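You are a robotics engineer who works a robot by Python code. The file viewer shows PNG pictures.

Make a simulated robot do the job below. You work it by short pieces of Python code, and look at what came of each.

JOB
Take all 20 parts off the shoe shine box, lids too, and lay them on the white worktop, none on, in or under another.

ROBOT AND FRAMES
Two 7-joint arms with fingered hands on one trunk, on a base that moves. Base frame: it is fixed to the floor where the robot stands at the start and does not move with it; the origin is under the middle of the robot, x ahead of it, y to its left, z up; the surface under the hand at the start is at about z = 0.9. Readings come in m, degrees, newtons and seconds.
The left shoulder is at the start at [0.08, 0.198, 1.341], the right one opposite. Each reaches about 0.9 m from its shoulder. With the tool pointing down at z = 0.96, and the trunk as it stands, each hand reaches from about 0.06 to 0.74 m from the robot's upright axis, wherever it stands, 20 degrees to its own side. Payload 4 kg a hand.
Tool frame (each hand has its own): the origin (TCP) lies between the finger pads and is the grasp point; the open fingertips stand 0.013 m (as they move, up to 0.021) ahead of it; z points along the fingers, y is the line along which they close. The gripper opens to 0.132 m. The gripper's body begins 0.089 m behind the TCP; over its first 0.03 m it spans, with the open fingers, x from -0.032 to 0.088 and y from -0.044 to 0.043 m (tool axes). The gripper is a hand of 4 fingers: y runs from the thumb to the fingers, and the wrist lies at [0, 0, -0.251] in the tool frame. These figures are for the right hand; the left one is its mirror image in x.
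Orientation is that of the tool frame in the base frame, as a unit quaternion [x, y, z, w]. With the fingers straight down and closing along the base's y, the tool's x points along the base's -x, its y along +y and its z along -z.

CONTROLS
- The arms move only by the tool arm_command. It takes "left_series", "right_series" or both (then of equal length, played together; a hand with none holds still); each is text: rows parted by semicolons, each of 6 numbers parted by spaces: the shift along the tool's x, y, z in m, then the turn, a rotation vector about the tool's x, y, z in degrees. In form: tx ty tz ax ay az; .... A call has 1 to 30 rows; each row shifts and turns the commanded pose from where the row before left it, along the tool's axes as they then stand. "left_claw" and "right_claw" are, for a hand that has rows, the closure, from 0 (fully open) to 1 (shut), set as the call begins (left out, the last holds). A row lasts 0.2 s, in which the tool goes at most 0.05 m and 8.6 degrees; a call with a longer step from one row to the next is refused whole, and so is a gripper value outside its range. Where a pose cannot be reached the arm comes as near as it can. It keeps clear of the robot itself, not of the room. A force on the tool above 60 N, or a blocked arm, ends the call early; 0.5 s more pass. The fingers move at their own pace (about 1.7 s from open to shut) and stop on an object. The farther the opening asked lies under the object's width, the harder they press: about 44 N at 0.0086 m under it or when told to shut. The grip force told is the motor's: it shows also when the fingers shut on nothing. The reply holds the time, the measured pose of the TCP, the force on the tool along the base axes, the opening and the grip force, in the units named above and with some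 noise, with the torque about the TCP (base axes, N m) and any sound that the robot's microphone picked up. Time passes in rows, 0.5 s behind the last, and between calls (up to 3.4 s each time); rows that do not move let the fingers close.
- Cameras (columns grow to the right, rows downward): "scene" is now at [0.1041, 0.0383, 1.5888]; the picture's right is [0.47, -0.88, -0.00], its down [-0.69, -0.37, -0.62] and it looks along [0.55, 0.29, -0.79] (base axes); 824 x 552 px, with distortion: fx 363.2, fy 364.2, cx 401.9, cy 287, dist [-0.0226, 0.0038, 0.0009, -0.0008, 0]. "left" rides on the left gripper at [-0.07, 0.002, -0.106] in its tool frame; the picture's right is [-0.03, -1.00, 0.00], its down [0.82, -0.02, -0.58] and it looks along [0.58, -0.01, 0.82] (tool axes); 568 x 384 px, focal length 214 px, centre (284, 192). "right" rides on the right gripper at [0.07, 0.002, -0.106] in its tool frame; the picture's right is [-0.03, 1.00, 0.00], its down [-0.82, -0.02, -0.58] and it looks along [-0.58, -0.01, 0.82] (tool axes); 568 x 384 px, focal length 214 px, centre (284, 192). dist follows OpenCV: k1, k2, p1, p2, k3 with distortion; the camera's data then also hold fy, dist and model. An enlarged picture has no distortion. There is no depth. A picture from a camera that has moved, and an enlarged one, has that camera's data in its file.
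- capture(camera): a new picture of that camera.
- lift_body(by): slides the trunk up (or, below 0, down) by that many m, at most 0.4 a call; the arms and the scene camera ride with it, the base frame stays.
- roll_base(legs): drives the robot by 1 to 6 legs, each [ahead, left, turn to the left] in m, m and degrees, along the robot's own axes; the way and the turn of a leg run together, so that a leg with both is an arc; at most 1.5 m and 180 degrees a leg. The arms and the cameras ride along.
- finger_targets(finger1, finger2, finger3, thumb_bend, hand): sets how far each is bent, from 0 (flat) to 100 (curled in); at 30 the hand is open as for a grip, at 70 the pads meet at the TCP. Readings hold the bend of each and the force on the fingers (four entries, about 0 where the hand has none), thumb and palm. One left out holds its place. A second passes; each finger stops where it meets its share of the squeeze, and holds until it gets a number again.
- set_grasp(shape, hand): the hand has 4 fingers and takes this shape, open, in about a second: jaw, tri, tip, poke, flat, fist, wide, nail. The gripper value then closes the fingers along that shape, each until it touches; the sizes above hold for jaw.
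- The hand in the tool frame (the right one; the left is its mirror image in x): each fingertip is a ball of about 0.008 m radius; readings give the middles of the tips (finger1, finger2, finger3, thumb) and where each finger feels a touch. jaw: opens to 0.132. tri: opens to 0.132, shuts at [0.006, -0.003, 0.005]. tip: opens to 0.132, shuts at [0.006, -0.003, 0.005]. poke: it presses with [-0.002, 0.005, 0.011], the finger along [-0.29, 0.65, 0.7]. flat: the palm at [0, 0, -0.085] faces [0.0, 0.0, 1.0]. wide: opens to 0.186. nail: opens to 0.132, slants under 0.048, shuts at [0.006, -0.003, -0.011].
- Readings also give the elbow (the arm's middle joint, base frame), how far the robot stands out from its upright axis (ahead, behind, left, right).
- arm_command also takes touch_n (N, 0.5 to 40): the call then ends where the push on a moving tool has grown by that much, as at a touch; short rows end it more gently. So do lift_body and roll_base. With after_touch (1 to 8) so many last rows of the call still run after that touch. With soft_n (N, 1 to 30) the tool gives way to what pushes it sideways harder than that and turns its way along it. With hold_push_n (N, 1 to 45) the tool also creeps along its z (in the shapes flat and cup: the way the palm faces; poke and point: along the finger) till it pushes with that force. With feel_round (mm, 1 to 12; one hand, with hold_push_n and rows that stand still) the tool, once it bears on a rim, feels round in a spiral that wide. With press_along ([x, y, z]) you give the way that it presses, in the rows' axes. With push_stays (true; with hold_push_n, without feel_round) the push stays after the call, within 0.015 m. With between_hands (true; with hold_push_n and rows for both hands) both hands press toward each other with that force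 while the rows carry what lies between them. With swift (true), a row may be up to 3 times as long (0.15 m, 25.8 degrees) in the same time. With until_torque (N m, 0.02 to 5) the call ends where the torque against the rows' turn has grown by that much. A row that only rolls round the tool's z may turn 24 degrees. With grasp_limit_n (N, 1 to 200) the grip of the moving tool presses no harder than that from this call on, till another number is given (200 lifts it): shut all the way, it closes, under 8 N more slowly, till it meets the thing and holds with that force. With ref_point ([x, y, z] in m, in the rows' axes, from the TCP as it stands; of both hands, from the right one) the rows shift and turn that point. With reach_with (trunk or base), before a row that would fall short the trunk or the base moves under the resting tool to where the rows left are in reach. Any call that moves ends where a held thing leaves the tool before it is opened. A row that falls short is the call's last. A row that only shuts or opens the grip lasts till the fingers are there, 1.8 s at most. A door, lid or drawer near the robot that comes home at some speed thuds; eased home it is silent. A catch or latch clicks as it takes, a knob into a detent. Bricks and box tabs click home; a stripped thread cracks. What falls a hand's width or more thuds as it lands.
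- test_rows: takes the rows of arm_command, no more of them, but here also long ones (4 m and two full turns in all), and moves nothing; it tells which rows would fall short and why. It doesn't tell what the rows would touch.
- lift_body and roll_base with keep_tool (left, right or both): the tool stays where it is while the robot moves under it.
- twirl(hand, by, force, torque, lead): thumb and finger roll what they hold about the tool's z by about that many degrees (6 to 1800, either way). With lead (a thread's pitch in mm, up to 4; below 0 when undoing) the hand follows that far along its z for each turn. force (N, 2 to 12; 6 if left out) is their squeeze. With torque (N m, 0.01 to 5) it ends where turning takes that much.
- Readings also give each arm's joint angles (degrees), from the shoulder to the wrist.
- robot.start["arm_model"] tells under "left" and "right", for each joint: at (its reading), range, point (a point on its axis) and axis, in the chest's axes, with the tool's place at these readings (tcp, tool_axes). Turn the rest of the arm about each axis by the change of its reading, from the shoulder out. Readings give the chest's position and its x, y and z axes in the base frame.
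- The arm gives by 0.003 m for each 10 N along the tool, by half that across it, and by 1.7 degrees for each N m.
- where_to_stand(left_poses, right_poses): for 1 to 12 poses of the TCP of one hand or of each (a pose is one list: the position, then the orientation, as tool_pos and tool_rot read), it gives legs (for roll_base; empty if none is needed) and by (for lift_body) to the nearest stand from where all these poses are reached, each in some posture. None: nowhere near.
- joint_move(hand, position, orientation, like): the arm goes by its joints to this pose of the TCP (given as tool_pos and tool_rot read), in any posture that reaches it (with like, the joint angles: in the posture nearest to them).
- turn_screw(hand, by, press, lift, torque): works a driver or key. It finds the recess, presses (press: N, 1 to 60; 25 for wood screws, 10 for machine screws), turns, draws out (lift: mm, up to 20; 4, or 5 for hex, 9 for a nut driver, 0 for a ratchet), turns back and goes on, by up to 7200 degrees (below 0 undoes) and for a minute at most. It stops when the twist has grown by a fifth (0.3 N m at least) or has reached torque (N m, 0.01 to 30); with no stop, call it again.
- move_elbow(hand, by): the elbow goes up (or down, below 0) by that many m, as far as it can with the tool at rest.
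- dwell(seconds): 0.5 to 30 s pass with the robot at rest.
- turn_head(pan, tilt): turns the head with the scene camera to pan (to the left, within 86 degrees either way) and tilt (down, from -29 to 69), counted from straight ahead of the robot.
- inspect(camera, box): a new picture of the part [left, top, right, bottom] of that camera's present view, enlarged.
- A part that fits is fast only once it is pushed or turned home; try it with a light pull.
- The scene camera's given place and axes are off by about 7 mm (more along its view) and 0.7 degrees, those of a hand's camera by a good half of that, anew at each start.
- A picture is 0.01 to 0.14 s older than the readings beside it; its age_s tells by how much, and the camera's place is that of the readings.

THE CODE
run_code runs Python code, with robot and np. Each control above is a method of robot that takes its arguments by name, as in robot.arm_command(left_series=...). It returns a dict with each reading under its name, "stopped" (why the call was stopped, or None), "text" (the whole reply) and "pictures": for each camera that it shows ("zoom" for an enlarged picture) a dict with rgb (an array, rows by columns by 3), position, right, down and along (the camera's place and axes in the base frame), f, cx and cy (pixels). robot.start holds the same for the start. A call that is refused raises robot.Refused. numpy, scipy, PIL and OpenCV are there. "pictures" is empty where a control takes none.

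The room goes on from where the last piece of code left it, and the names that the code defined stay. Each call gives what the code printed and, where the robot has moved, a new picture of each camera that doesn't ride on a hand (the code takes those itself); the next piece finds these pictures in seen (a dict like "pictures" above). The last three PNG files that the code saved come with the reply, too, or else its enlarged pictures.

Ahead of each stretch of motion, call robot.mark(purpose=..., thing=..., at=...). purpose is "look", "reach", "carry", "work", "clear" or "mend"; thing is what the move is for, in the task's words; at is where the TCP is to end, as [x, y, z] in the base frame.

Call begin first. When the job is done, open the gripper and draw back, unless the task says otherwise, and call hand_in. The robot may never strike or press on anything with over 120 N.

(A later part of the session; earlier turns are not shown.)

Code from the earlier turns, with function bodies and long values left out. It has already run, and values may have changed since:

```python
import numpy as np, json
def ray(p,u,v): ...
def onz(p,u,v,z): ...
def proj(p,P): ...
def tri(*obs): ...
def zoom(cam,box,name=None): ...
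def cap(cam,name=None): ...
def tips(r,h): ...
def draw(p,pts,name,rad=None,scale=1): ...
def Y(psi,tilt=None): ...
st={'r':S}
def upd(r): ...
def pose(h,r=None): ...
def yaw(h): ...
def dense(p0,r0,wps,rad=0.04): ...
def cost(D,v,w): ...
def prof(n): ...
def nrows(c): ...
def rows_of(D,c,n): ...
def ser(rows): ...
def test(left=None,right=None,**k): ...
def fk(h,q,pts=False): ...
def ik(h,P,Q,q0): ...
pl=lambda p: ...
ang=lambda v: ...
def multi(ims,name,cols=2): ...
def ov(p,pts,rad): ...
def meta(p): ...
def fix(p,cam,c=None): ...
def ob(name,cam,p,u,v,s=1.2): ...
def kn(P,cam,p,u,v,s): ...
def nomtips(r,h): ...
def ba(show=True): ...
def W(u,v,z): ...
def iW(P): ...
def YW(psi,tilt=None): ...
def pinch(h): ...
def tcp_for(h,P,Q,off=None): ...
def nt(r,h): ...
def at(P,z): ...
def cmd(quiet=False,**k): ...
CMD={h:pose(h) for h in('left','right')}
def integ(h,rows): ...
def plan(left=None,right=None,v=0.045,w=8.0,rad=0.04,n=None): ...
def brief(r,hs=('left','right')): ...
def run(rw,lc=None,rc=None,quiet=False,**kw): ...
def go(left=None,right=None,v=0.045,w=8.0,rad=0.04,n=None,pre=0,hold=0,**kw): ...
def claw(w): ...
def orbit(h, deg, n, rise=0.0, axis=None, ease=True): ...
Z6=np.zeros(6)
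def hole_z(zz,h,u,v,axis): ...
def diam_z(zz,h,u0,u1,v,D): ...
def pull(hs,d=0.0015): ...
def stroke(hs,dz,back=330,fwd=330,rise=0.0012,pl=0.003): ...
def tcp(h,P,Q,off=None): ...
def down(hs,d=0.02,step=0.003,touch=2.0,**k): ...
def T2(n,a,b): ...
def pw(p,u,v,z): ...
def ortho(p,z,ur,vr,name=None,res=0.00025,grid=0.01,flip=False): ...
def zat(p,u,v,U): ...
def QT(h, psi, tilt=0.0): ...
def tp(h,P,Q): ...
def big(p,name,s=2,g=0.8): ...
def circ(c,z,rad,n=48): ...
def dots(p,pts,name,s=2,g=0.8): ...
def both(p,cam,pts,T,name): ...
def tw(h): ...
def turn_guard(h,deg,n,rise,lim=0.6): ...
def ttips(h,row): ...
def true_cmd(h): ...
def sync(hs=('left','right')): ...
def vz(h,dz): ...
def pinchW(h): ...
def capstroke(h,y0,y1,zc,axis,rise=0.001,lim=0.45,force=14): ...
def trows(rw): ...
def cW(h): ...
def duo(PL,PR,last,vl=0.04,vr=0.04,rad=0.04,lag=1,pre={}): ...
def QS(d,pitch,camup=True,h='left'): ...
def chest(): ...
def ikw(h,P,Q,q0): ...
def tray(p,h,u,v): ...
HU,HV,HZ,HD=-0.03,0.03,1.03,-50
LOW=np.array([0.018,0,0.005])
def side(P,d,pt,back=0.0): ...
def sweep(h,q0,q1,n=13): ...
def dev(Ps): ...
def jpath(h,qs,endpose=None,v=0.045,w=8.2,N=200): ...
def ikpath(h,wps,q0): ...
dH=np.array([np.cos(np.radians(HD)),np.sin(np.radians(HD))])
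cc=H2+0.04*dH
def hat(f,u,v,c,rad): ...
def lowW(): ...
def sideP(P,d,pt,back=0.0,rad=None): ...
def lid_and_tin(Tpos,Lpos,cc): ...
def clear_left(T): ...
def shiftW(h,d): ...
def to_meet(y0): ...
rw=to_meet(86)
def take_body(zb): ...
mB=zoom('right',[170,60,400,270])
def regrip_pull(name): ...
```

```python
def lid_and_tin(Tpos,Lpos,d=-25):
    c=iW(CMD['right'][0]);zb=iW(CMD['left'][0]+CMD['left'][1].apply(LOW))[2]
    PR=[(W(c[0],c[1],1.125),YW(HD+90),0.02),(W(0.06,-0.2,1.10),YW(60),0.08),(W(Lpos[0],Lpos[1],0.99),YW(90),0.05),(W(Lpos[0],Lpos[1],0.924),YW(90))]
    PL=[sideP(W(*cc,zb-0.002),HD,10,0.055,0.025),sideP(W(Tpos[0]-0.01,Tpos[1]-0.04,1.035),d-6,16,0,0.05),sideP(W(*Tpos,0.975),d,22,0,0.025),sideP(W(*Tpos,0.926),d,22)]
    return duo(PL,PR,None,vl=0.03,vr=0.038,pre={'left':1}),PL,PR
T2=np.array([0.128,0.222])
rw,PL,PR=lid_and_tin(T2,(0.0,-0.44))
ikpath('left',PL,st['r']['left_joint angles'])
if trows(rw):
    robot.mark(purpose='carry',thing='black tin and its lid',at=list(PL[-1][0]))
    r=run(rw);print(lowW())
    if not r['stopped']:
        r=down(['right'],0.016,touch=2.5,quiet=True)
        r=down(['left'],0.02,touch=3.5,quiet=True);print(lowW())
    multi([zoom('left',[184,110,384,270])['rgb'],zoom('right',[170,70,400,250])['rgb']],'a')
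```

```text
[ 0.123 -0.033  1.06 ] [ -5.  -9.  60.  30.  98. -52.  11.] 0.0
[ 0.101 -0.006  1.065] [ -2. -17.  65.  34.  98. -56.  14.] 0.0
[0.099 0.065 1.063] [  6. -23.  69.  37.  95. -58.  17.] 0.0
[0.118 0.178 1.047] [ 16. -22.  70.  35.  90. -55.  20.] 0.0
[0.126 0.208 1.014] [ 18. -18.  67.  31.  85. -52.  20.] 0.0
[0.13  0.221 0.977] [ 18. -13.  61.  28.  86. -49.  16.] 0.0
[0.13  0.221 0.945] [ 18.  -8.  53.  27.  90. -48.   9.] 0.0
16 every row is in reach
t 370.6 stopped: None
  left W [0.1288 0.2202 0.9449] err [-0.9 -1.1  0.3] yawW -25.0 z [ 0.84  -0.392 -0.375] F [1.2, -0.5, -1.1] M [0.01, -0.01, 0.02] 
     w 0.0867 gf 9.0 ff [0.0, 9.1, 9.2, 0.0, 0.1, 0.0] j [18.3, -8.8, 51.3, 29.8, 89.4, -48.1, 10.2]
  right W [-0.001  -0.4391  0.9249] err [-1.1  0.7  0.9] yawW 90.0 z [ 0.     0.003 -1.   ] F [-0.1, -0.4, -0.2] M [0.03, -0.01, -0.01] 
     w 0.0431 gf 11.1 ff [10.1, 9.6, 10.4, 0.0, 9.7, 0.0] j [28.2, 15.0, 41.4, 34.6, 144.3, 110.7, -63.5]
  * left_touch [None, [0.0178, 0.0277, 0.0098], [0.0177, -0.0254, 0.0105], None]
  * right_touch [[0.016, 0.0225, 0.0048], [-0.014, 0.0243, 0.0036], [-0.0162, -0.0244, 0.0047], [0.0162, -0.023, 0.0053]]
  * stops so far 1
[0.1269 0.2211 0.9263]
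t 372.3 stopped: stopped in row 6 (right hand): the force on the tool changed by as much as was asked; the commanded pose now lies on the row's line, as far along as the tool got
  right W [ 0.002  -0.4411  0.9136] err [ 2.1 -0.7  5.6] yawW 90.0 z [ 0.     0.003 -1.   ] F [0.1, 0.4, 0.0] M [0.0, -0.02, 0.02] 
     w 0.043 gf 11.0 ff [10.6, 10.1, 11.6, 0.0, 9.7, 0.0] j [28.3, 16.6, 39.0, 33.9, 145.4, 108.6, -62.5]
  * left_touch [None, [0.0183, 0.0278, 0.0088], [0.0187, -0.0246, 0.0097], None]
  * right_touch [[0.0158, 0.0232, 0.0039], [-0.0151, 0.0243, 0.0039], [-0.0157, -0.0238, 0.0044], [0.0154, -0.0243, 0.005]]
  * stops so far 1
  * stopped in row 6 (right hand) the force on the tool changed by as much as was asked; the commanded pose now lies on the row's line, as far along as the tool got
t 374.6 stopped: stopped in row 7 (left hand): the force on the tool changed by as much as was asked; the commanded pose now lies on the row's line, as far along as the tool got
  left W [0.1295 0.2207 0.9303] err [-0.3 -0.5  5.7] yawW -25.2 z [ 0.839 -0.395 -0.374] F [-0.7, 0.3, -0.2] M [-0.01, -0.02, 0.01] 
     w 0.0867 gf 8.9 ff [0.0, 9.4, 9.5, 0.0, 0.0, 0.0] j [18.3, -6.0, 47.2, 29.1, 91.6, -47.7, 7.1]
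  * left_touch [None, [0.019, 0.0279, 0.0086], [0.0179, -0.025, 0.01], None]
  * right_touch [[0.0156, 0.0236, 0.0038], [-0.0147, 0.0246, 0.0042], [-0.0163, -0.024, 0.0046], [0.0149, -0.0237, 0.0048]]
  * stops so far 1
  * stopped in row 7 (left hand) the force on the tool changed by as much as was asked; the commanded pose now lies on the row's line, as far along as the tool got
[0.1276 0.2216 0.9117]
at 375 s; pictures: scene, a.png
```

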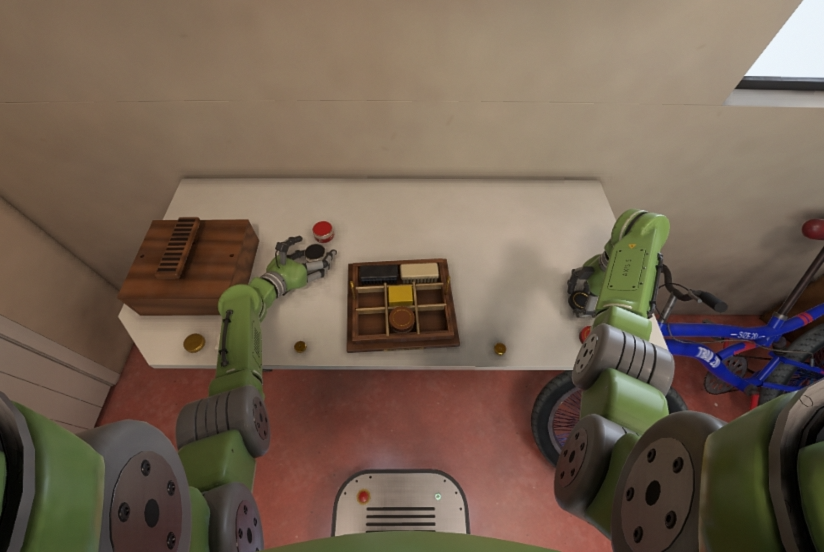

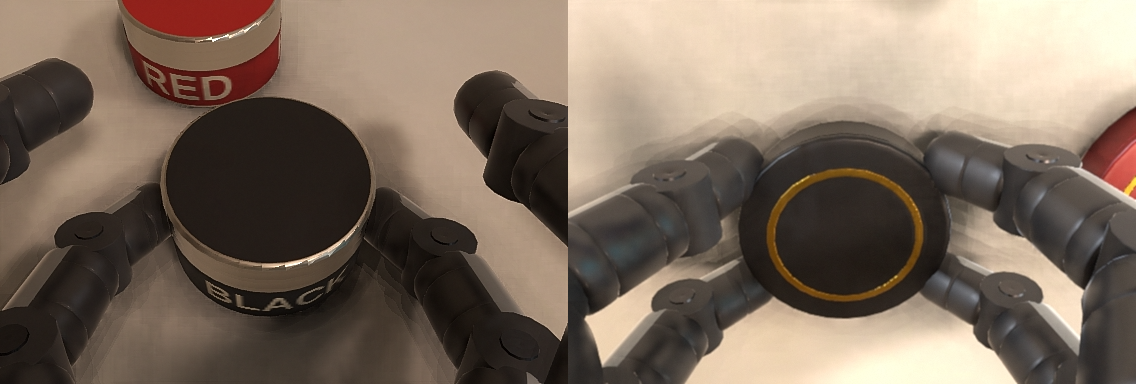

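```python
BRN=np.array([-0.0632,-0.0043])
c=iW(CMD['right'][0])
PR=[(W(c[0],c[1],0.99),YW(90),0.03),(W(-0.05,-0.22,1.045),YW(45),0.08),(W(*BRN,1.045),YW(4),0.05),(W(*BRN,0.957),YW(4))]
PL=[sideP(W(*T2,0.97),-25,22,0.0,0.03),sideP(W(0.15,0.19,1.025),-30,16)]
rw=duo(PL,PR,None,vl=0.03,vr=0.042,pre={'left':2,'right':1})
if trows(rw):
    robot.mark(purpose='reach',thing='brown tin',at=list(W(*BRN,0.951)))
    r=run(rw,lc=claw(0.085),rc=claw(0.059))
    m2=zoom('right',[170,70,400,250]);both(m2,'right',circ(BRN,0.9475,0.0205),tips(r,'right'),'a')
```

```text
17 every row is in reach
t 380.1 stopped: None
  left W [0.149  0.1899 1.0433] err [-1.1 -0.2 -0.4] yawW -29.9 z [ 0.832 -0.48  -0.278] F [1.0, -0.2, -0.6] M [0.02, -0.02, 0.01] 
     w 0.0862 gf 0.0 ff [0.1, 0.0, 0.1, 0.0, 0.0, 0.1] j [15.9, -12.8, 61.5, 34.5, 88.6, -54.0, 20.4]
  right W [-0.0628 -0.0035  0.9586] err [0.2 0.9 1.6] yawW 3.9 z [-0.002 -0.002 -1.   ] F [0.4, -0.4, -0.1] M [-0.01, 0.01, 0.01] 
     w 0.0589 gf 0.1 ff [0.0, 0.1, 0.0, 0.0, 0.0, 0.0] j [-26.4, -2.3, 44.2, 63.5, 130.8, 133.1, 63.9]
  * stops so far 1
at 380 s; pictures: scene, a.png
```

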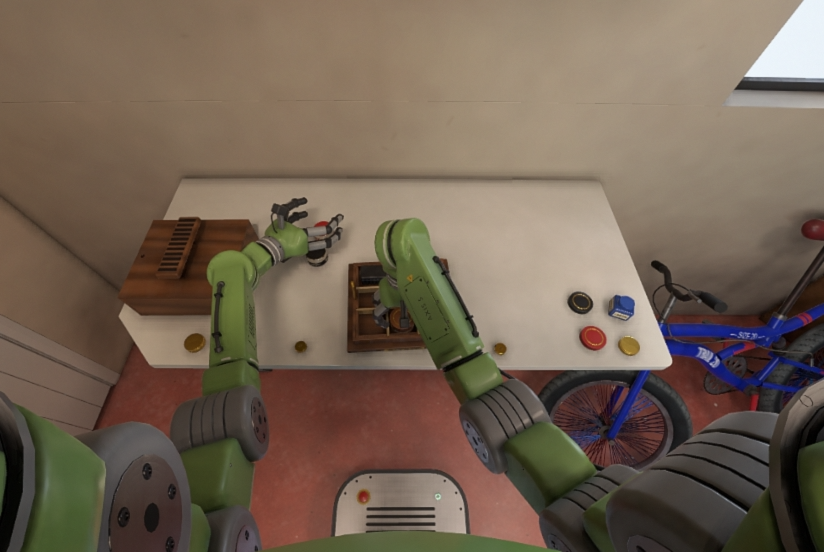

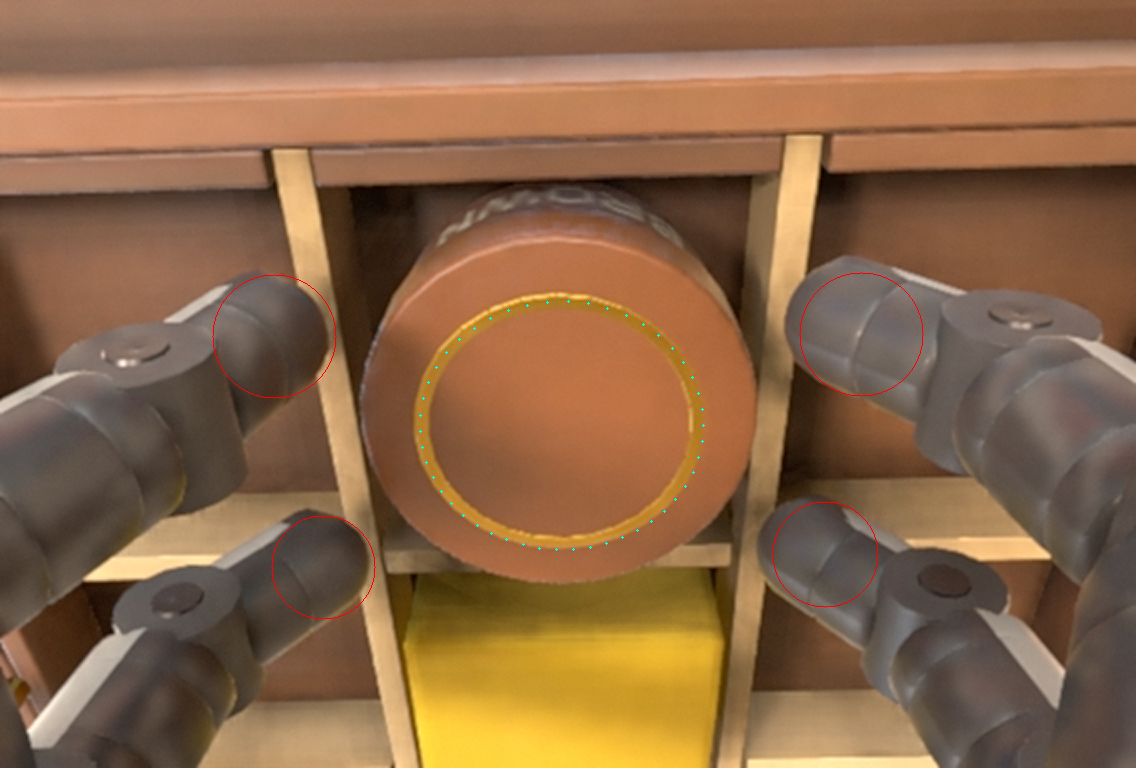

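```python
r=run({'right':[vz('right',-0.004),vz('right',0.9513-pose('right')[0][2]+0.004),Z6]},quiet=True);print(iW(pose('right')[0]),tw('right'))
dz=0.9512-pose('right')[0][2]
r=run({'right':[vz('right',dz if abs(dz)>0.0007 else 0)]+[Z6]*4},rc=1,grasp_limit_n=10);print(tw('right'))
m2=zoom('right',[170,70,400,250]);big(m2,'a',1)
```

```text
[-0.0639 -0.0037  0.9515] []
t 382.5 stopped: None
  right W [-0.064  -0.0037  0.9516] err [-0.9  0.5  1.9] yawW 3.9 z [-0.002  0.    -1.   ] F [-0.6, 0.0, 0.5] M [0.01, 0.02, -0.01] 
     w 0.0422 gf 9.7 ff [8.1, 8.8, 7.8, 0.1, 8.9, 0.0] j [-26.4, -1.8, 42.9, 63.4, 131.9, 131.7, 64.9]
  * left_mean force [-0.04, 0.05, 0.06]
  * right_mean force [-0.09, 0.04, 0.43]
  * right_touch [[0.0155, 0.0257, 0.0066], [-0.0146, 0.0242, 0.0077], [-0.0146, -0.024, 0.0055], [0.016, -0.0249, 0.0065]]
  * stops so far 1
[array([-0.0812,  0.0209,  0.945 ]), array([-0.0511,  0.0214,  0.9439]), array([-0.0478, -0.0267,  0.9461]), array([-0.0783, -0.0296,  0.9451])]
at 383 s; pictures: scene, a.png
```

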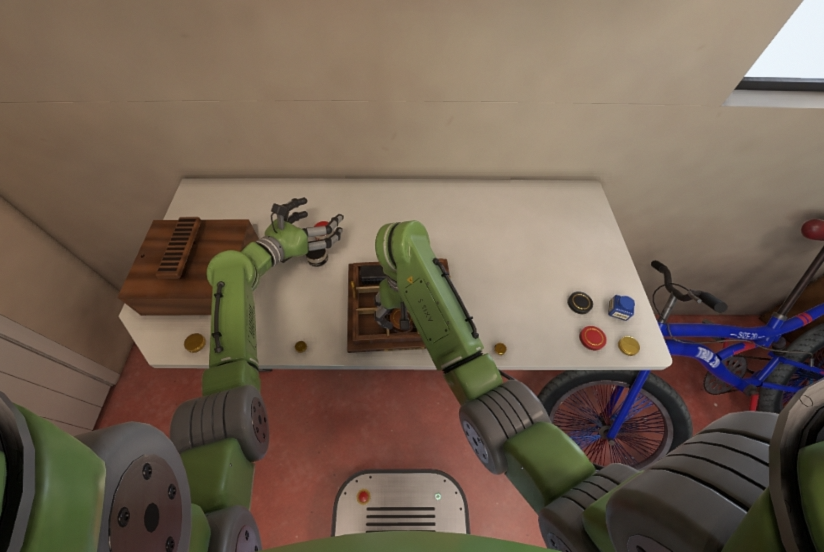

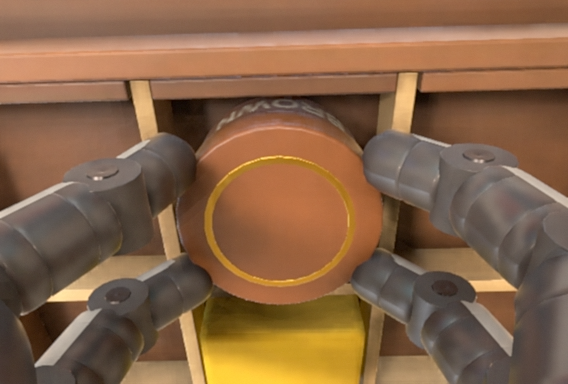

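```python
r=run({'right':[Z6]+[vz('right',-0.001)]*3},rc=claw(0.049),touch_n=2.5,quiet=True);print(iW(pose('right')[0]),tw('right'),r['right_finger forces'])
r=run({'right':[Z6]*3},rc=1,grasp_limit_n=9);print(tw('right'))
```

```text
[-0.0627 -0.0028  0.9487] [array([-0.0836,  0.0293,  0.9341]), None, None, None] [1.2, 0.2, 0.2, 0.1, 0.3, 0.0]
t 385.0 stopped: None
  right W [-0.0628 -0.0035  0.9474] err [0.2 0.9 0.7] yawW 3.9 z [-0.002  0.    -1.   ] F [0.5, 0.0, 0.8] M [0.01, -0.01, 0.0] 
     w 0.0441 gf 9.3 ff [8.2, 7.9, 7.3, 0.2, 7.4, 0.1] j [-26.4, -1.7, 42.3, 63.5, 132.3, 130.9, 65.4]
  * left_mean force [0.19, -0.24, 0.13]
  * right_mean force [-0.01, 0.11, 1.01]
  * right_touch [[0.0144, 0.0259, 0.005], [-0.014, 0.0262, 0.0054], [-0.0144, -0.0236, 0.0054], [0.0166, -0.025, 0.0053]]
  * stops so far 1
[array([-0.079 ,  0.0214,  0.9424]), array([-0.0506,  0.0236,  0.942 ]), array([-0.0469, -0.0261,  0.942 ]), array([-0.0777, -0.0295,  0.9421])]
at 385 s; pictures: scene
```

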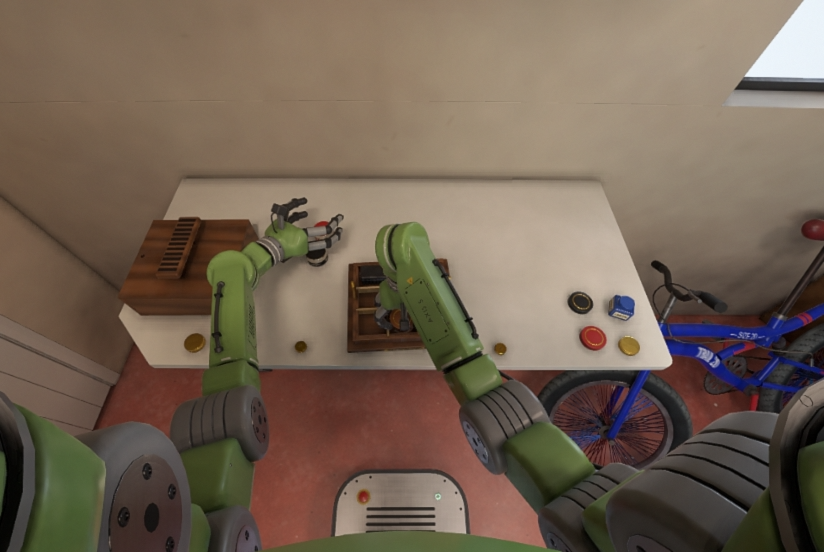

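```python
rw=to_meet(4)
if trows(rw):
    robot.mark(purpose='carry',thing='brown tin',at=list(W(*cc,HZ+0.0364)))
    r=run(rw)
    mA=zoom('left',[235,95,325,165]);f=fix(mA,'left');big(mA,'a',2,0.6)
    u0=proj(f,W(*cc,1.04))[0];print(2*u0,lowW())
    print([(2*v,float(round(hat(f,u0,v,cc,0.028),4))) for v in range(180,380,15)])
```

```text
18 every row is in reach
t 389.9 stopped: None
  right W [ 0.1271 -0.0341  1.0682] err [1.1 1.7 1.8] yawW 39.8 z [-0.001 -0.002 -1.   ] F [-0.4, 0.2, -1.7] M [-0.04, 0.02, 0.01] 
     w 0.0434 gf 9.1 ff [8.8, 8.3, 8.2, 0.0, 8.2, 0.0] j [-15.6, 47.1, 26.3, 27.4, 135.6, 125.7, 21.9]
  left W [0.0536 0.0482 1.0764] err [-1.2 -0.7 -0.3] yawW -50.1 z [ 0.632 -0.755 -0.176] F [0.0, -0.8, -0.1] M [-0.03, -0.01, -0.03] 
     w 0.0859 gf 0.0 ff [0.0, 0.0, 0.0, 0.1, 0.0, 0.1] j [6.8, -29.8, 68.3, 48.9, 98.2, -67.4, 21.8]
  * right_touch [[0.0148, 0.0259, 0.0056], [-0.0145, 0.0256, 0.0048], [-0.0152, -0.0254, 0.0056], [0.0161, -0.0249, 0.0045]]
  * stops so far 1
547.0851633903262 [0.0547 0.0469 1.0578]
[(360, 1.0677), (390, 1.0651), (420, 1.0623), (450, 1.0595), (480, 1.0567), (510, 1.0538), (540, 1.0508), (570, 1.0477), (600, 1.0446), (630, 1.0415), (660, 1.0382), (690, 1.0349), (720, 1.0315), (750, 1.0281)]
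at 390 s; pictures: scene, a.png
```

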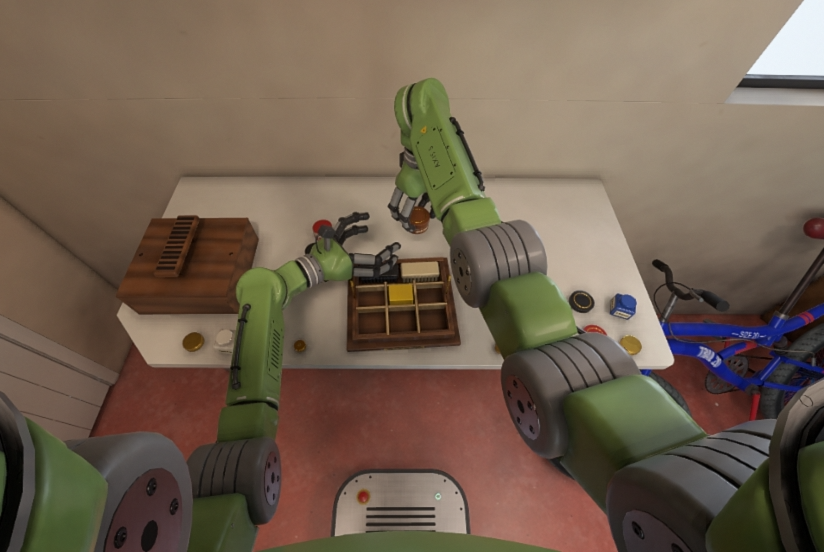

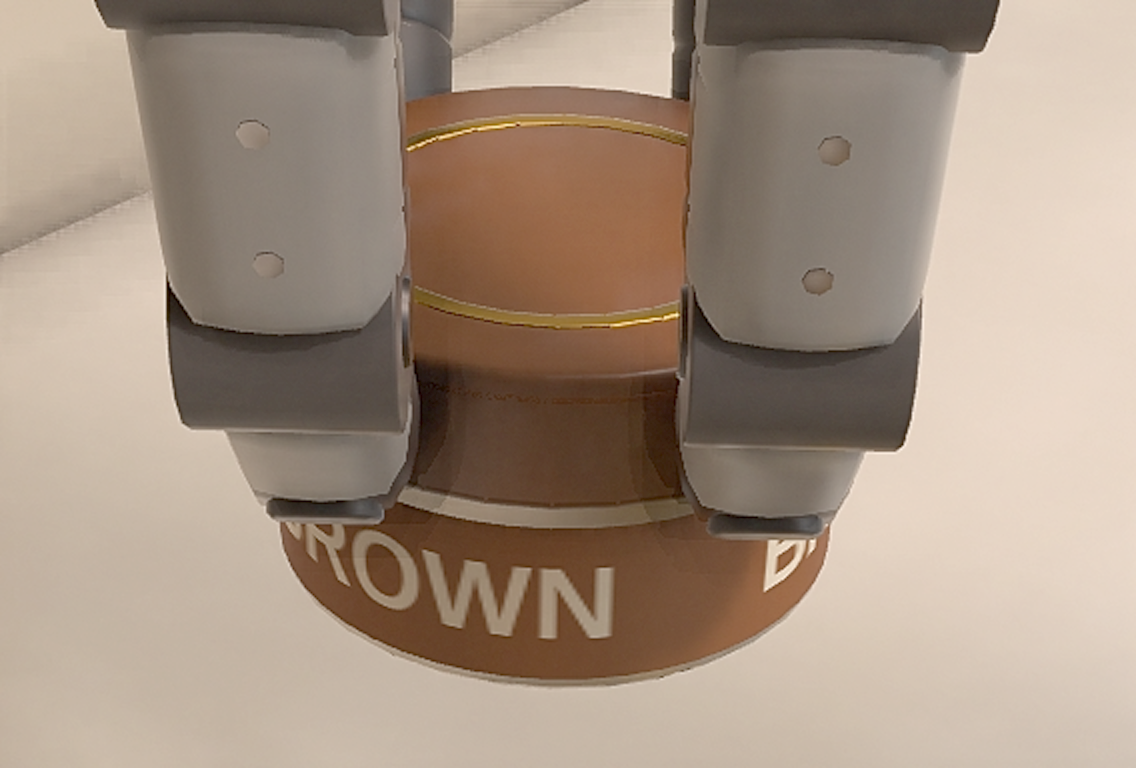

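```python
print(pose('right'),pose('left'))
print(cW('right'),cW('left'))
```

```text
(array([0.7666, 0.046 , 1.0682]), Rotation.from_matrix(array([[-0.6489, -0.7609, -0.001 ],
                            [-0.7609,  0.6489, -0.0027],
                            [ 0.0027, -0.001 , -1.    ]]))) (array([0.6803, 0.1148, 1.0764]), Rotation.from_matrix(array([[-0.1356,  0.6476,  0.7498],
                            [ 0.1129,  0.762 , -0.6377],
                            [-0.9843, -0.0018, -0.1764]])))
[ 0.1119 -0.0472  1.0614] [0.0601 0.0426 1.0936]
at 390 s; pictures: none, as the robot has not moved
```

```python
r=take_body(1.044)
print(r['text'][-900:])
print(lowW())
```

```text
off [0.0028 0.0002 0.001 ]
[0.0, 9.2, 9.3, 0.1, 0.1, 0.1] [-1.9, 0.4, 0.8] [None, array([ 0.1476, -0.0182,  1.0422]), array([ 0.1063, -0.0524,  1.0426]), None] [ 0.1273 -0.0367  1.069 ]
.5, -0.8, -1.6]
right_mean force: [1.38, -0.01, -0.86]
right_moment: [-0.02, -0.06, 0.01]
right_grip_width: 0.044
right_grip_force: 9.2
right_shape: tip
right_bend: [57.0, 58.0, 57.0, 56.0]
right_finger forces: [8.9, 8.0, 9.6, 0.1, 9.4, 0.1]
right_fingertips: [[0.0179, 0.0292, 0.0052], [-0.0184, 0.0279, 0.0049], [-0.0174, -0.0292, 0.0048], [0.0188, -0.0292, 0.0047]]
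right_touch: [[0.0151, 0.0247, 0.0054], [-0.0146, 0.025, 0.0047], [-0.0153, -0.0247, 0.0045], [0.015, -0.0264, 0.0049]]
right_joint angles: [-15.6, 47.0, 26.5, 27.5, 135.5, 125.7, 21.9]
right_elbow: [0.4862, -0.0883, 1.2991]
trunk travel left (down, up): [-0.835, 0.005]
robot x, y, heading: [0.109, -0.0357, 10.3]
stands out: [0.726, 0.275, 0.275, 0.281]
chest position: [0.112, -0.0351, 1.4269]
chest axes: [[0.9842, 0.1772, -0.0032], [-0.1772, 0.9842, -0.0003], [0.0031, 0.0009, 1.0]]
head pan, tilt: [0.1, 57.9]
stops so far: 1
[ 0.1263 -0.0328  1.0439]
at 394 s; pictures: scene
```

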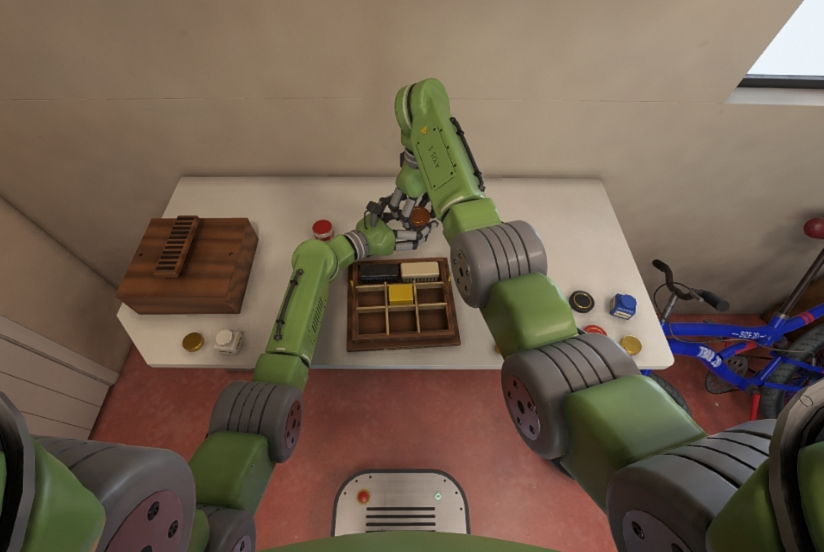

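```python
robot.mark(purpose='work',thing='lid of the brown tin',at=list(CMD['right'][0]+[0,0,0.026]))
r=run({'right':[vz('right',0.002)]*5+[vz('right',0.004)]*4},touch_n=18)
print(r['text'][:300]);print(r['left_finger forces'],r['right_finger forces'],r['left_contact_force'],r['right_contact_force'])
z=zoom('scene',[370,170,470,260],'z1')
T3=(0.048,0.22)
rw,PL,PR=lid_and_tin(T3,(-0.10,-0.365),d=-20)
print(trows(rw))
ikpath('left',PL,r['left_joint angles'])
```

```text
t 396.0 stopped: None
  right W [ 0.1263 -0.0366  1.0939] err [ 0.7 -0.9  1.5] yawW 39.8 z [-0.001 -0.002 -1.   ] F [-0.1, -0.4, 0.1] M [0.02, -0.01, 0.01] 
     w 0.0442 gf 8.6 ff [9.4, 9.3, 9.6, 0.0, 9.9, 0.0] j [-15.6, 47.6, 29.7, 26.1, 132.9, 130.0, 19.1]
  * left_touch [None, [0.0182, 0.0259, 0.0083], [0.0186, -0.0281, 0.0088], None]
  * right_touch [[0.0156, 0.0261, 0.0054], [-0.0152, 0.0256, 0.0054], [-0.0148, -0.0252, 0.0053], [0.0146, -0.0249, 0.0048]]
  * heard pop
  * stops so far 1
time: 396.0
left_tool_pos: [0.7647, 0.0478, 1.0624]
left_tool_rot: [0.264, 0.72, -0.222, 0.603]
left_contact_force: [-0.4, -0.5, -0.3]
left_moment: [-0.04, -0.02, 0.01]
left_grip_width: 0.0873
left_grip_force: 9.1
left_shape: fingers
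left_bend: [44.0, 55.0, 54.0, 45.0]
left_finger forces: [0.1, 9.5,
[0.1, 9.5, 9.4, 0.0, 0.0, 0.0] [9.4, 9.3, 9.6, 0.0, 9.9, 0.0] [-0.4, -0.5, -0.3] [-0.1, -0.4, 0.1]
15 every row is in reach
True
[ 0.126 -0.033  1.063] [ -6.  -8.  56.  37.  95. -52.  16.] 0.0
[ 0.102 -0.006  1.068] [ -2. -16.  60.  41.  95. -57.  18.] 0.0
[0.073 0.064 1.065] [  5. -30.  67.  50.  91. -56.  22.] 0.0
[0.042 0.176 1.047] [ 17. -44.  71.  59.  85. -52.  25.] 0.0
[0.046 0.206 1.014] [ 19. -41.  70.  55.  80. -49.  26.] 0.0
[0.05  0.219 0.977] [ 19. -37.  65.  51.  80. -46.  22.] 0.0
[0.05  0.219 0.945] [ 20. -32.  59.  48.  85. -45.  16.] 0.0
at 396 s; pictures: scene, z1.png
```

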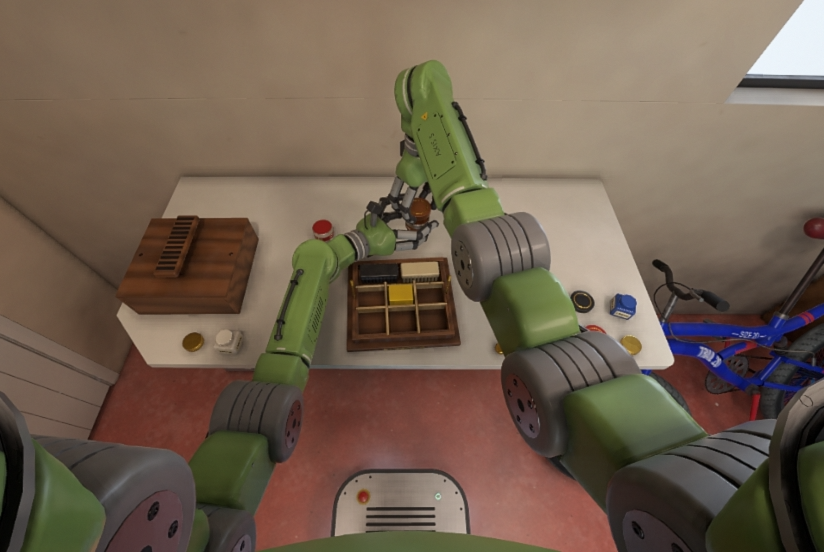

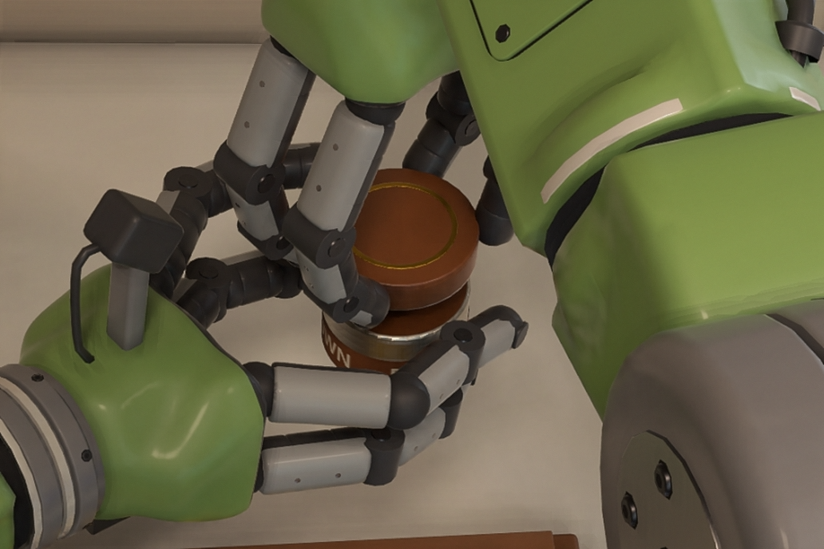

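```python
q0=r['left_joint angles']
for T,d in [((0.048,0.22),-30),((0.048,0.22),-40),((0.045,0.2),-40),((0.2,0.12),-40),((0.2,0.10),-45),((0.21,0.05),-50)]:
    rw,PL,PR=lid_and_tin(T,(-0.10,-0.365),d=d)
    print(T,d,trows(rw));ikpath('left',PL,q0)
print(r['left_elbow'])
sc=fix(seen['scene'],'scene')
ortho(sc,0.9,(-0.17,0.44),(-0.62,0.68),'o1',res=0.001,grid=0.05);
```

```text
15 every row is in reach
(0.048, 0.22) -30 True
[ 0.126 -0.033  1.063] [ -6.  -8.  56.  37.  95. -52.  16.] 0.0
[ 0.102 -0.006  1.068] [ -2. -16.  60.  41.  95. -57.  18.] 0.0
[0.073 0.064 1.065] [  7. -27.  66.  48.  94. -62.  22.] 0.0
[0.042 0.176 1.047] [ 22. -36.  70.  53.  92. -69.  25.] 0.0
[0.046 0.206 1.014] [ 24. -33.  68.  50.  88. -66.  24.] 0.0
[0.05  0.219 0.977] [ 24. -29.  63.  46.  87. -63.  20.] 0.0
[0.05  0.219 0.945] [ 24. -25.  57.  43.  90. -61.  14.] 0.0
15 every row is in reach
(0.048, 0.22) -40 True
[ 0.126 -0.033  1.063] [ -6.  -8.  56.  37.  95. -52.  16.] 0.0
[ 0.102 -0.006  1.068] [ -2. -16.  60.  41.  95. -57.  18.] 0.0
[0.073 0.064 1.065] [  8. -24.  65.  46.  96. -67.  22.] 0.0
[0.042 0.176 1.047] [ 25. -26.  67.  45.  99. -84.  26.] 0.0
[0.046 0.206 1.014] [ 27. -24.  65.  43.  94. -81.  24.] 0.0
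[0.05  0.218 0.977] [ 27. -20.  60.  40.  92. -78.  20.] 0.0
[0.05  0.219 0.945] [ 27. -16.  54.  36.  94. -76.  14.] 0.0
15 every row is in reach
(0.045, 0.2) -40 True
[ 0.126 -0.033  1.063] [ -6.  -8.  56.  37.  95. -52.  16.] 0.0
[ 0.102 -0.006  1.068] [ -2. -16.  60.  41.  95. -57.  18.] 0.0
[0.072 0.058 1.065] [  7. -25.  65.  46.  96. -66.  22.] 0.0
[0.04  0.156 1.047] [ 22. -29.  68.  47.  97. -81.  25.] 0.0
[0.043 0.186 1.014] [ 24. -27.  66.  45.  93. -78.  24.] 0.0
[0.047 0.198 0.977] [ 25. -23.  61.  42.  91. -75.  20.] 0.0
[0.047 0.199 0.945] [ 25. -19.  55.  38.  93. -73.  14.] 0.0
15 every row is in reach
(0.2, 0.12) -40 True
[ 0.126 -0.033  1.063] [ -6.  -8.  56.  37.  95. -52.  16.] 0.0
[ 0.103 -0.006  1.068] [ -2. -16.  60.  41.  95. -56.  18.] 0.0
[0.123 0.031 1.065] [  2. -11.  59.  38.  94. -60.  20.] 0.0
[0.184 0.079 1.047] [  7.   7.  48.  27.  92. -61.  19.] 0.0
[0.198 0.106 1.014] [  8.  12.  43.  24.  89. -57.  18.] 0.0
[0.202 0.118 0.977] [  8.  16.  36.  22.  89. -54.  13.] 0.0
[0.202 0.119 0.945] [  8.  24.  24.  20.  94. -52.   4.] 0.0
15 every row is in reach
(0.2, 0.1) -45 True
[ 0.126 -0.033  1.063] [ -6.  -8.  56.  37.  95. -52.  16.] 0.0
[ 0.103 -0.006  1.068] [ -2. -16.  60.  41.  95. -56.  18.] 0.0
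[0.123 0.025 1.065] [  2. -10.  58.  37.  95. -62.  20.] 0.0
[0.184 0.061 1.048] [  6.  12.  44.  25.  95. -66.  18.] 0.0
[0.198 0.086 1.014] [  7.  17.  39.  22.  91. -62.  16.] 0.0
[0.201 0.098 0.977] [  7.  22.  31.  20.  91. -58.  11.] 0.0
[0.201 0.099 0.945] [  7.  31.  18.  18.  96. -57.   2.] 0.0
15 every row is in reach
(0.21, 0.05) -50 True
[ 0.126 -0.033  1.063] [ -6.  -8.  56.  37.  95. -52.  16.] 0.0
[ 0.103 -0.006  1.068] [ -2. -16.  60.  41.  95. -56.  18.] 0.0
[0.126 0.008 1.065] [  0.  -7.  57.  36.  95. -62.  20.] 0.0
[0.193 0.014 1.048] [  2.  21.  36.  22.  96. -67.  15.] 0.0
[0.208 0.035 1.014] [  3.  26.  30.  19.  93. -62.  13.] 0.0
[0.211 0.048 0.977] [  3.  32.  20.  17.  94. -58.   7.] 0.0
[0.211 0.048 0.945] [  3.  53. -12.  19. 101. -56.  -6.] 0.08
[0.2759, 0.1809, 1.1718]
at 396 s; pictures: scene, o1.png
```

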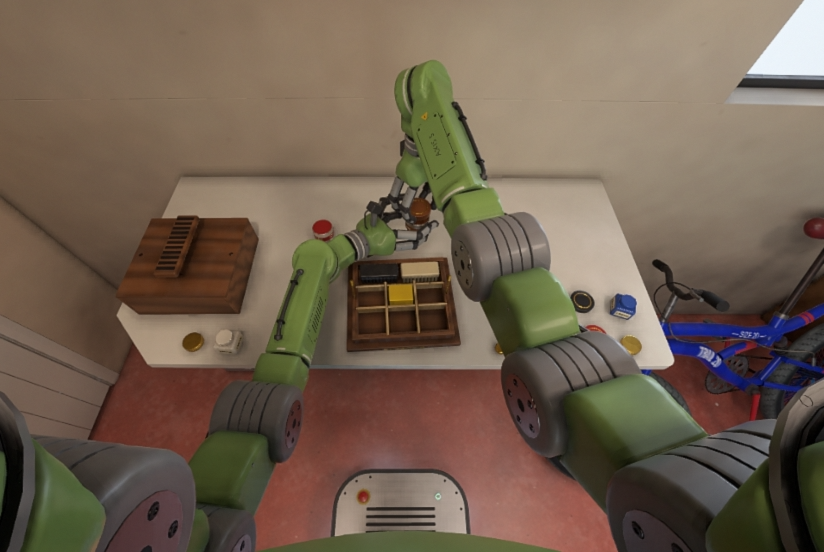

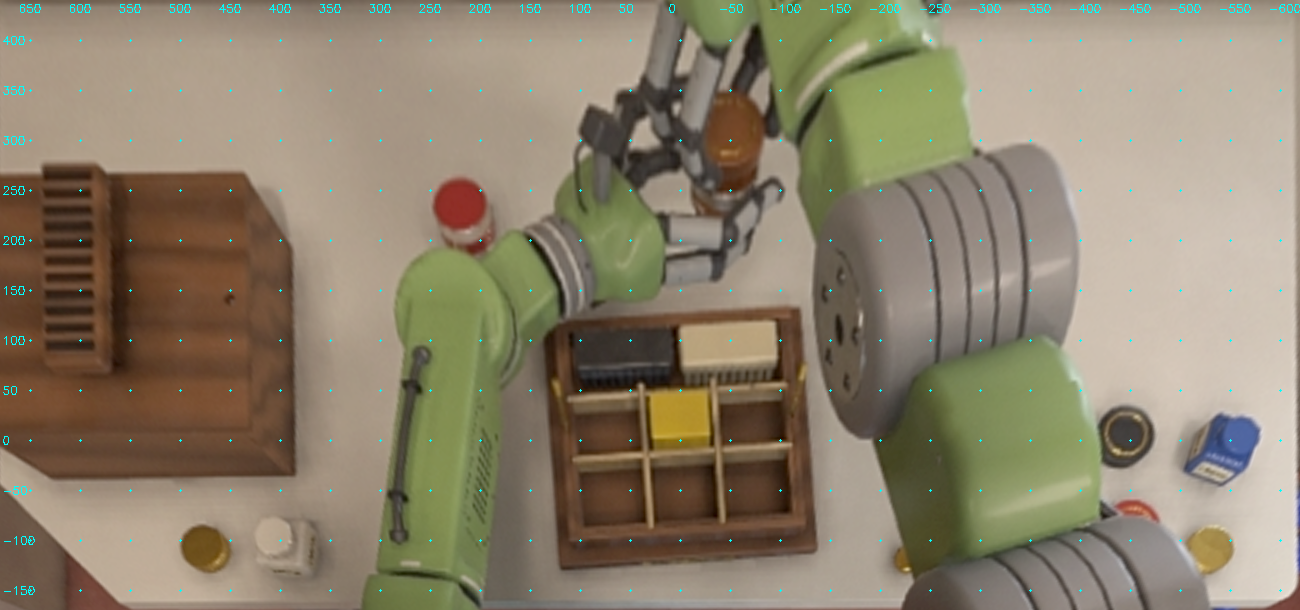

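```python
rw,PL,PR=lid_and_tin(T3,(-0.10,-0.365),d=-35)
assert trows(rw)
robot.mark(purpose='carry',thing='brown tin and its lid',at=list(W(-0.10,-0.365,0.912)))
r=run(rw)
print(lowW(),r['left_finger forces'])
```

```text
15 every row is in reach
t 399.5 stopped: None
  left W [0.0484 0.2177 0.9434] err [-1.1 -1.3 -1.2] yawW -35.1 z [ 0.76  -0.533 -0.372] F [0.0, 0.1, -0.5] M [0.0, 0.01, 0.01] 
     w 0.0872 gf 9.9 ff [0.1, 9.4, 9.4, 0.0, 0.0, 0.1] j [26.5, -21.8, 59.7, 36.0, 93.0, -68.9, 12.7]
  right W [-0.0976 -0.3681  0.925 ] err [ 2.9 -2.6  1. ] yawW 89.8 z [-0.001  0.004 -1.   ] F [-0.3, 0.0, 0.4] M [0.03, -0.02, 0.0] 
     w 0.0438 gf 9.6 ff [9.4, 8.7, 9.5, 0.1, 9.8, 0.0] j [25.7, -23.5, 72.2, 46.1, 141.3, 116.5, -64.0]
  * left_touch [None, [0.0193, 0.0254, 0.0079], [0.0179, -0.0278, 0.0079], None]
  * right_touch [[0.0146, 0.0262, 0.0049], [-0.0143, 0.0253, 0.0054], [-0.015, -0.0249, 0.0047], [0.0148, -0.0246, 0.0056]]
  * stops so far 1
[0.0468 0.2189 0.9248] [0.1, 9.4, 9.4, 0.0, 0.0, 0.1]
at 399 s; pictures: scene
```

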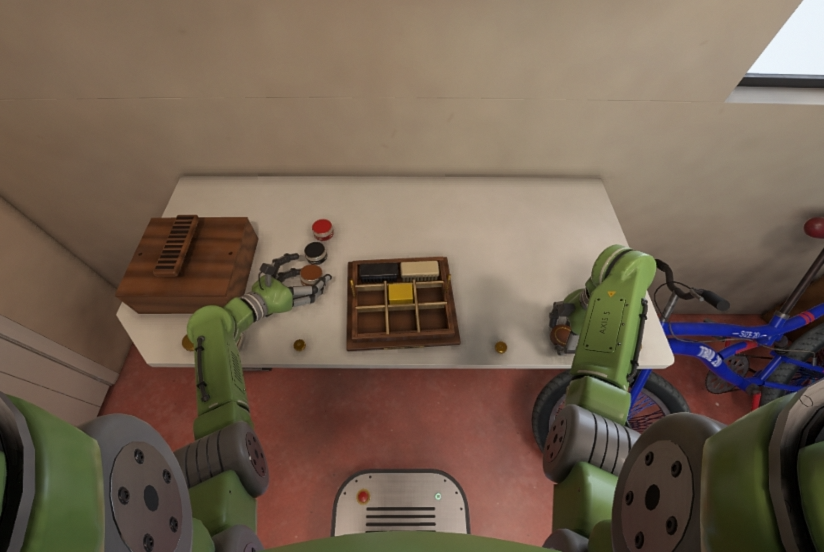

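```python
r=down(['right'],0.016,touch=2.5)
r=down(['left'],0.02,touch=3.5)
print(lowW(),pose('right')[0])
z=zoom('scene',[335,250,475,355],'z1');zf=fix(z,'scene')
ortho(zf,0.9325,(-0.125,0.125),(-0.14,0.14),'o1',res=0.00025)
ortho(zf,0.9455,(-0.125,0.125),(-0.14,0.14),'o2',res=0.00025);
```

```text
t 401.1 stopped: stopped in row 6 (right hand): the force on the tool changed by as much as was asked; the commanded pose now lies on the row's line, as far along as the tool got
  right W [-0.0987 -0.3652  0.9142] err [1.3 0.  6.2] yawW 89.8 z [-0.001  0.004 -1.   ] F [-0.4, -0.5, -0.5] M [-0.02, 0.0, 0.01] 
     w 0.0438 gf 9.0 ff [9.4, 8.9, 9.7, 0.0, 9.9, 0.0] j [25.5, -22.9, 70.5, 46.1, 142.2, 114.8, -62.9]
  * left_touch [None, [0.0194, 0.0261, 0.0079], [0.0174, -0.0277, 0.0081], None]
  * right_touch [[0.0159, 0.0262, 0.0054], [-0.0152, 0.0254, 0.0052], [-0.0155, -0.0247, 0.0048], [0.0144, -0.0254, 0.0047]]
  * stops so far 1
  * stopped in row 6 (right hand) the force on the tool changed by as much as was asked; the commanded pose now lies on the row's line, as far along as the tool got
t 403.3 stopped: stopped in row 7 (left hand): the force on the tool changed by as much as was asked; the commanded pose now lies on the row's line, as far along as the tool got
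  left W [0.0493 0.2183 0.9282] err [-0.3 -0.6  3.6] yawW -35.0 z [ 0.76  -0.534 -0.371] F [0.3, 0.3, 1.0] M [-0.02, 0.01, 0.02] 
     w 0.0872 gf 8.8 ff [0.1, 9.2, 9.4, 0.0, 0.1, 0.0] j [26.3, -19.3, 56.4, 34.6, 94.0, -67.9, 10.0]
  * left_touch [None, [0.0195, 0.0261, 0.0079], [0.0197, -0.0279, 0.0091], None]
  * right_touch [[0.0147, 0.0262, 0.0047], [-0.015, 0.0255, 0.0044], [-0.0152, -0.0252, 0.0051], [0.0152, -0.0256, 0.0052]]
  * stops so far 1
  * stopped in row 7 (left hand) the force on the tool changed by as much as was asked; the commanded pose now lies on the row's line, as far along as the tool got
[0.0476 0.2194 0.9096] [ 0.5995 -0.3183  0.9144]
at 403 s; pictures: scene, z1.png, o1.png, o2.png
```

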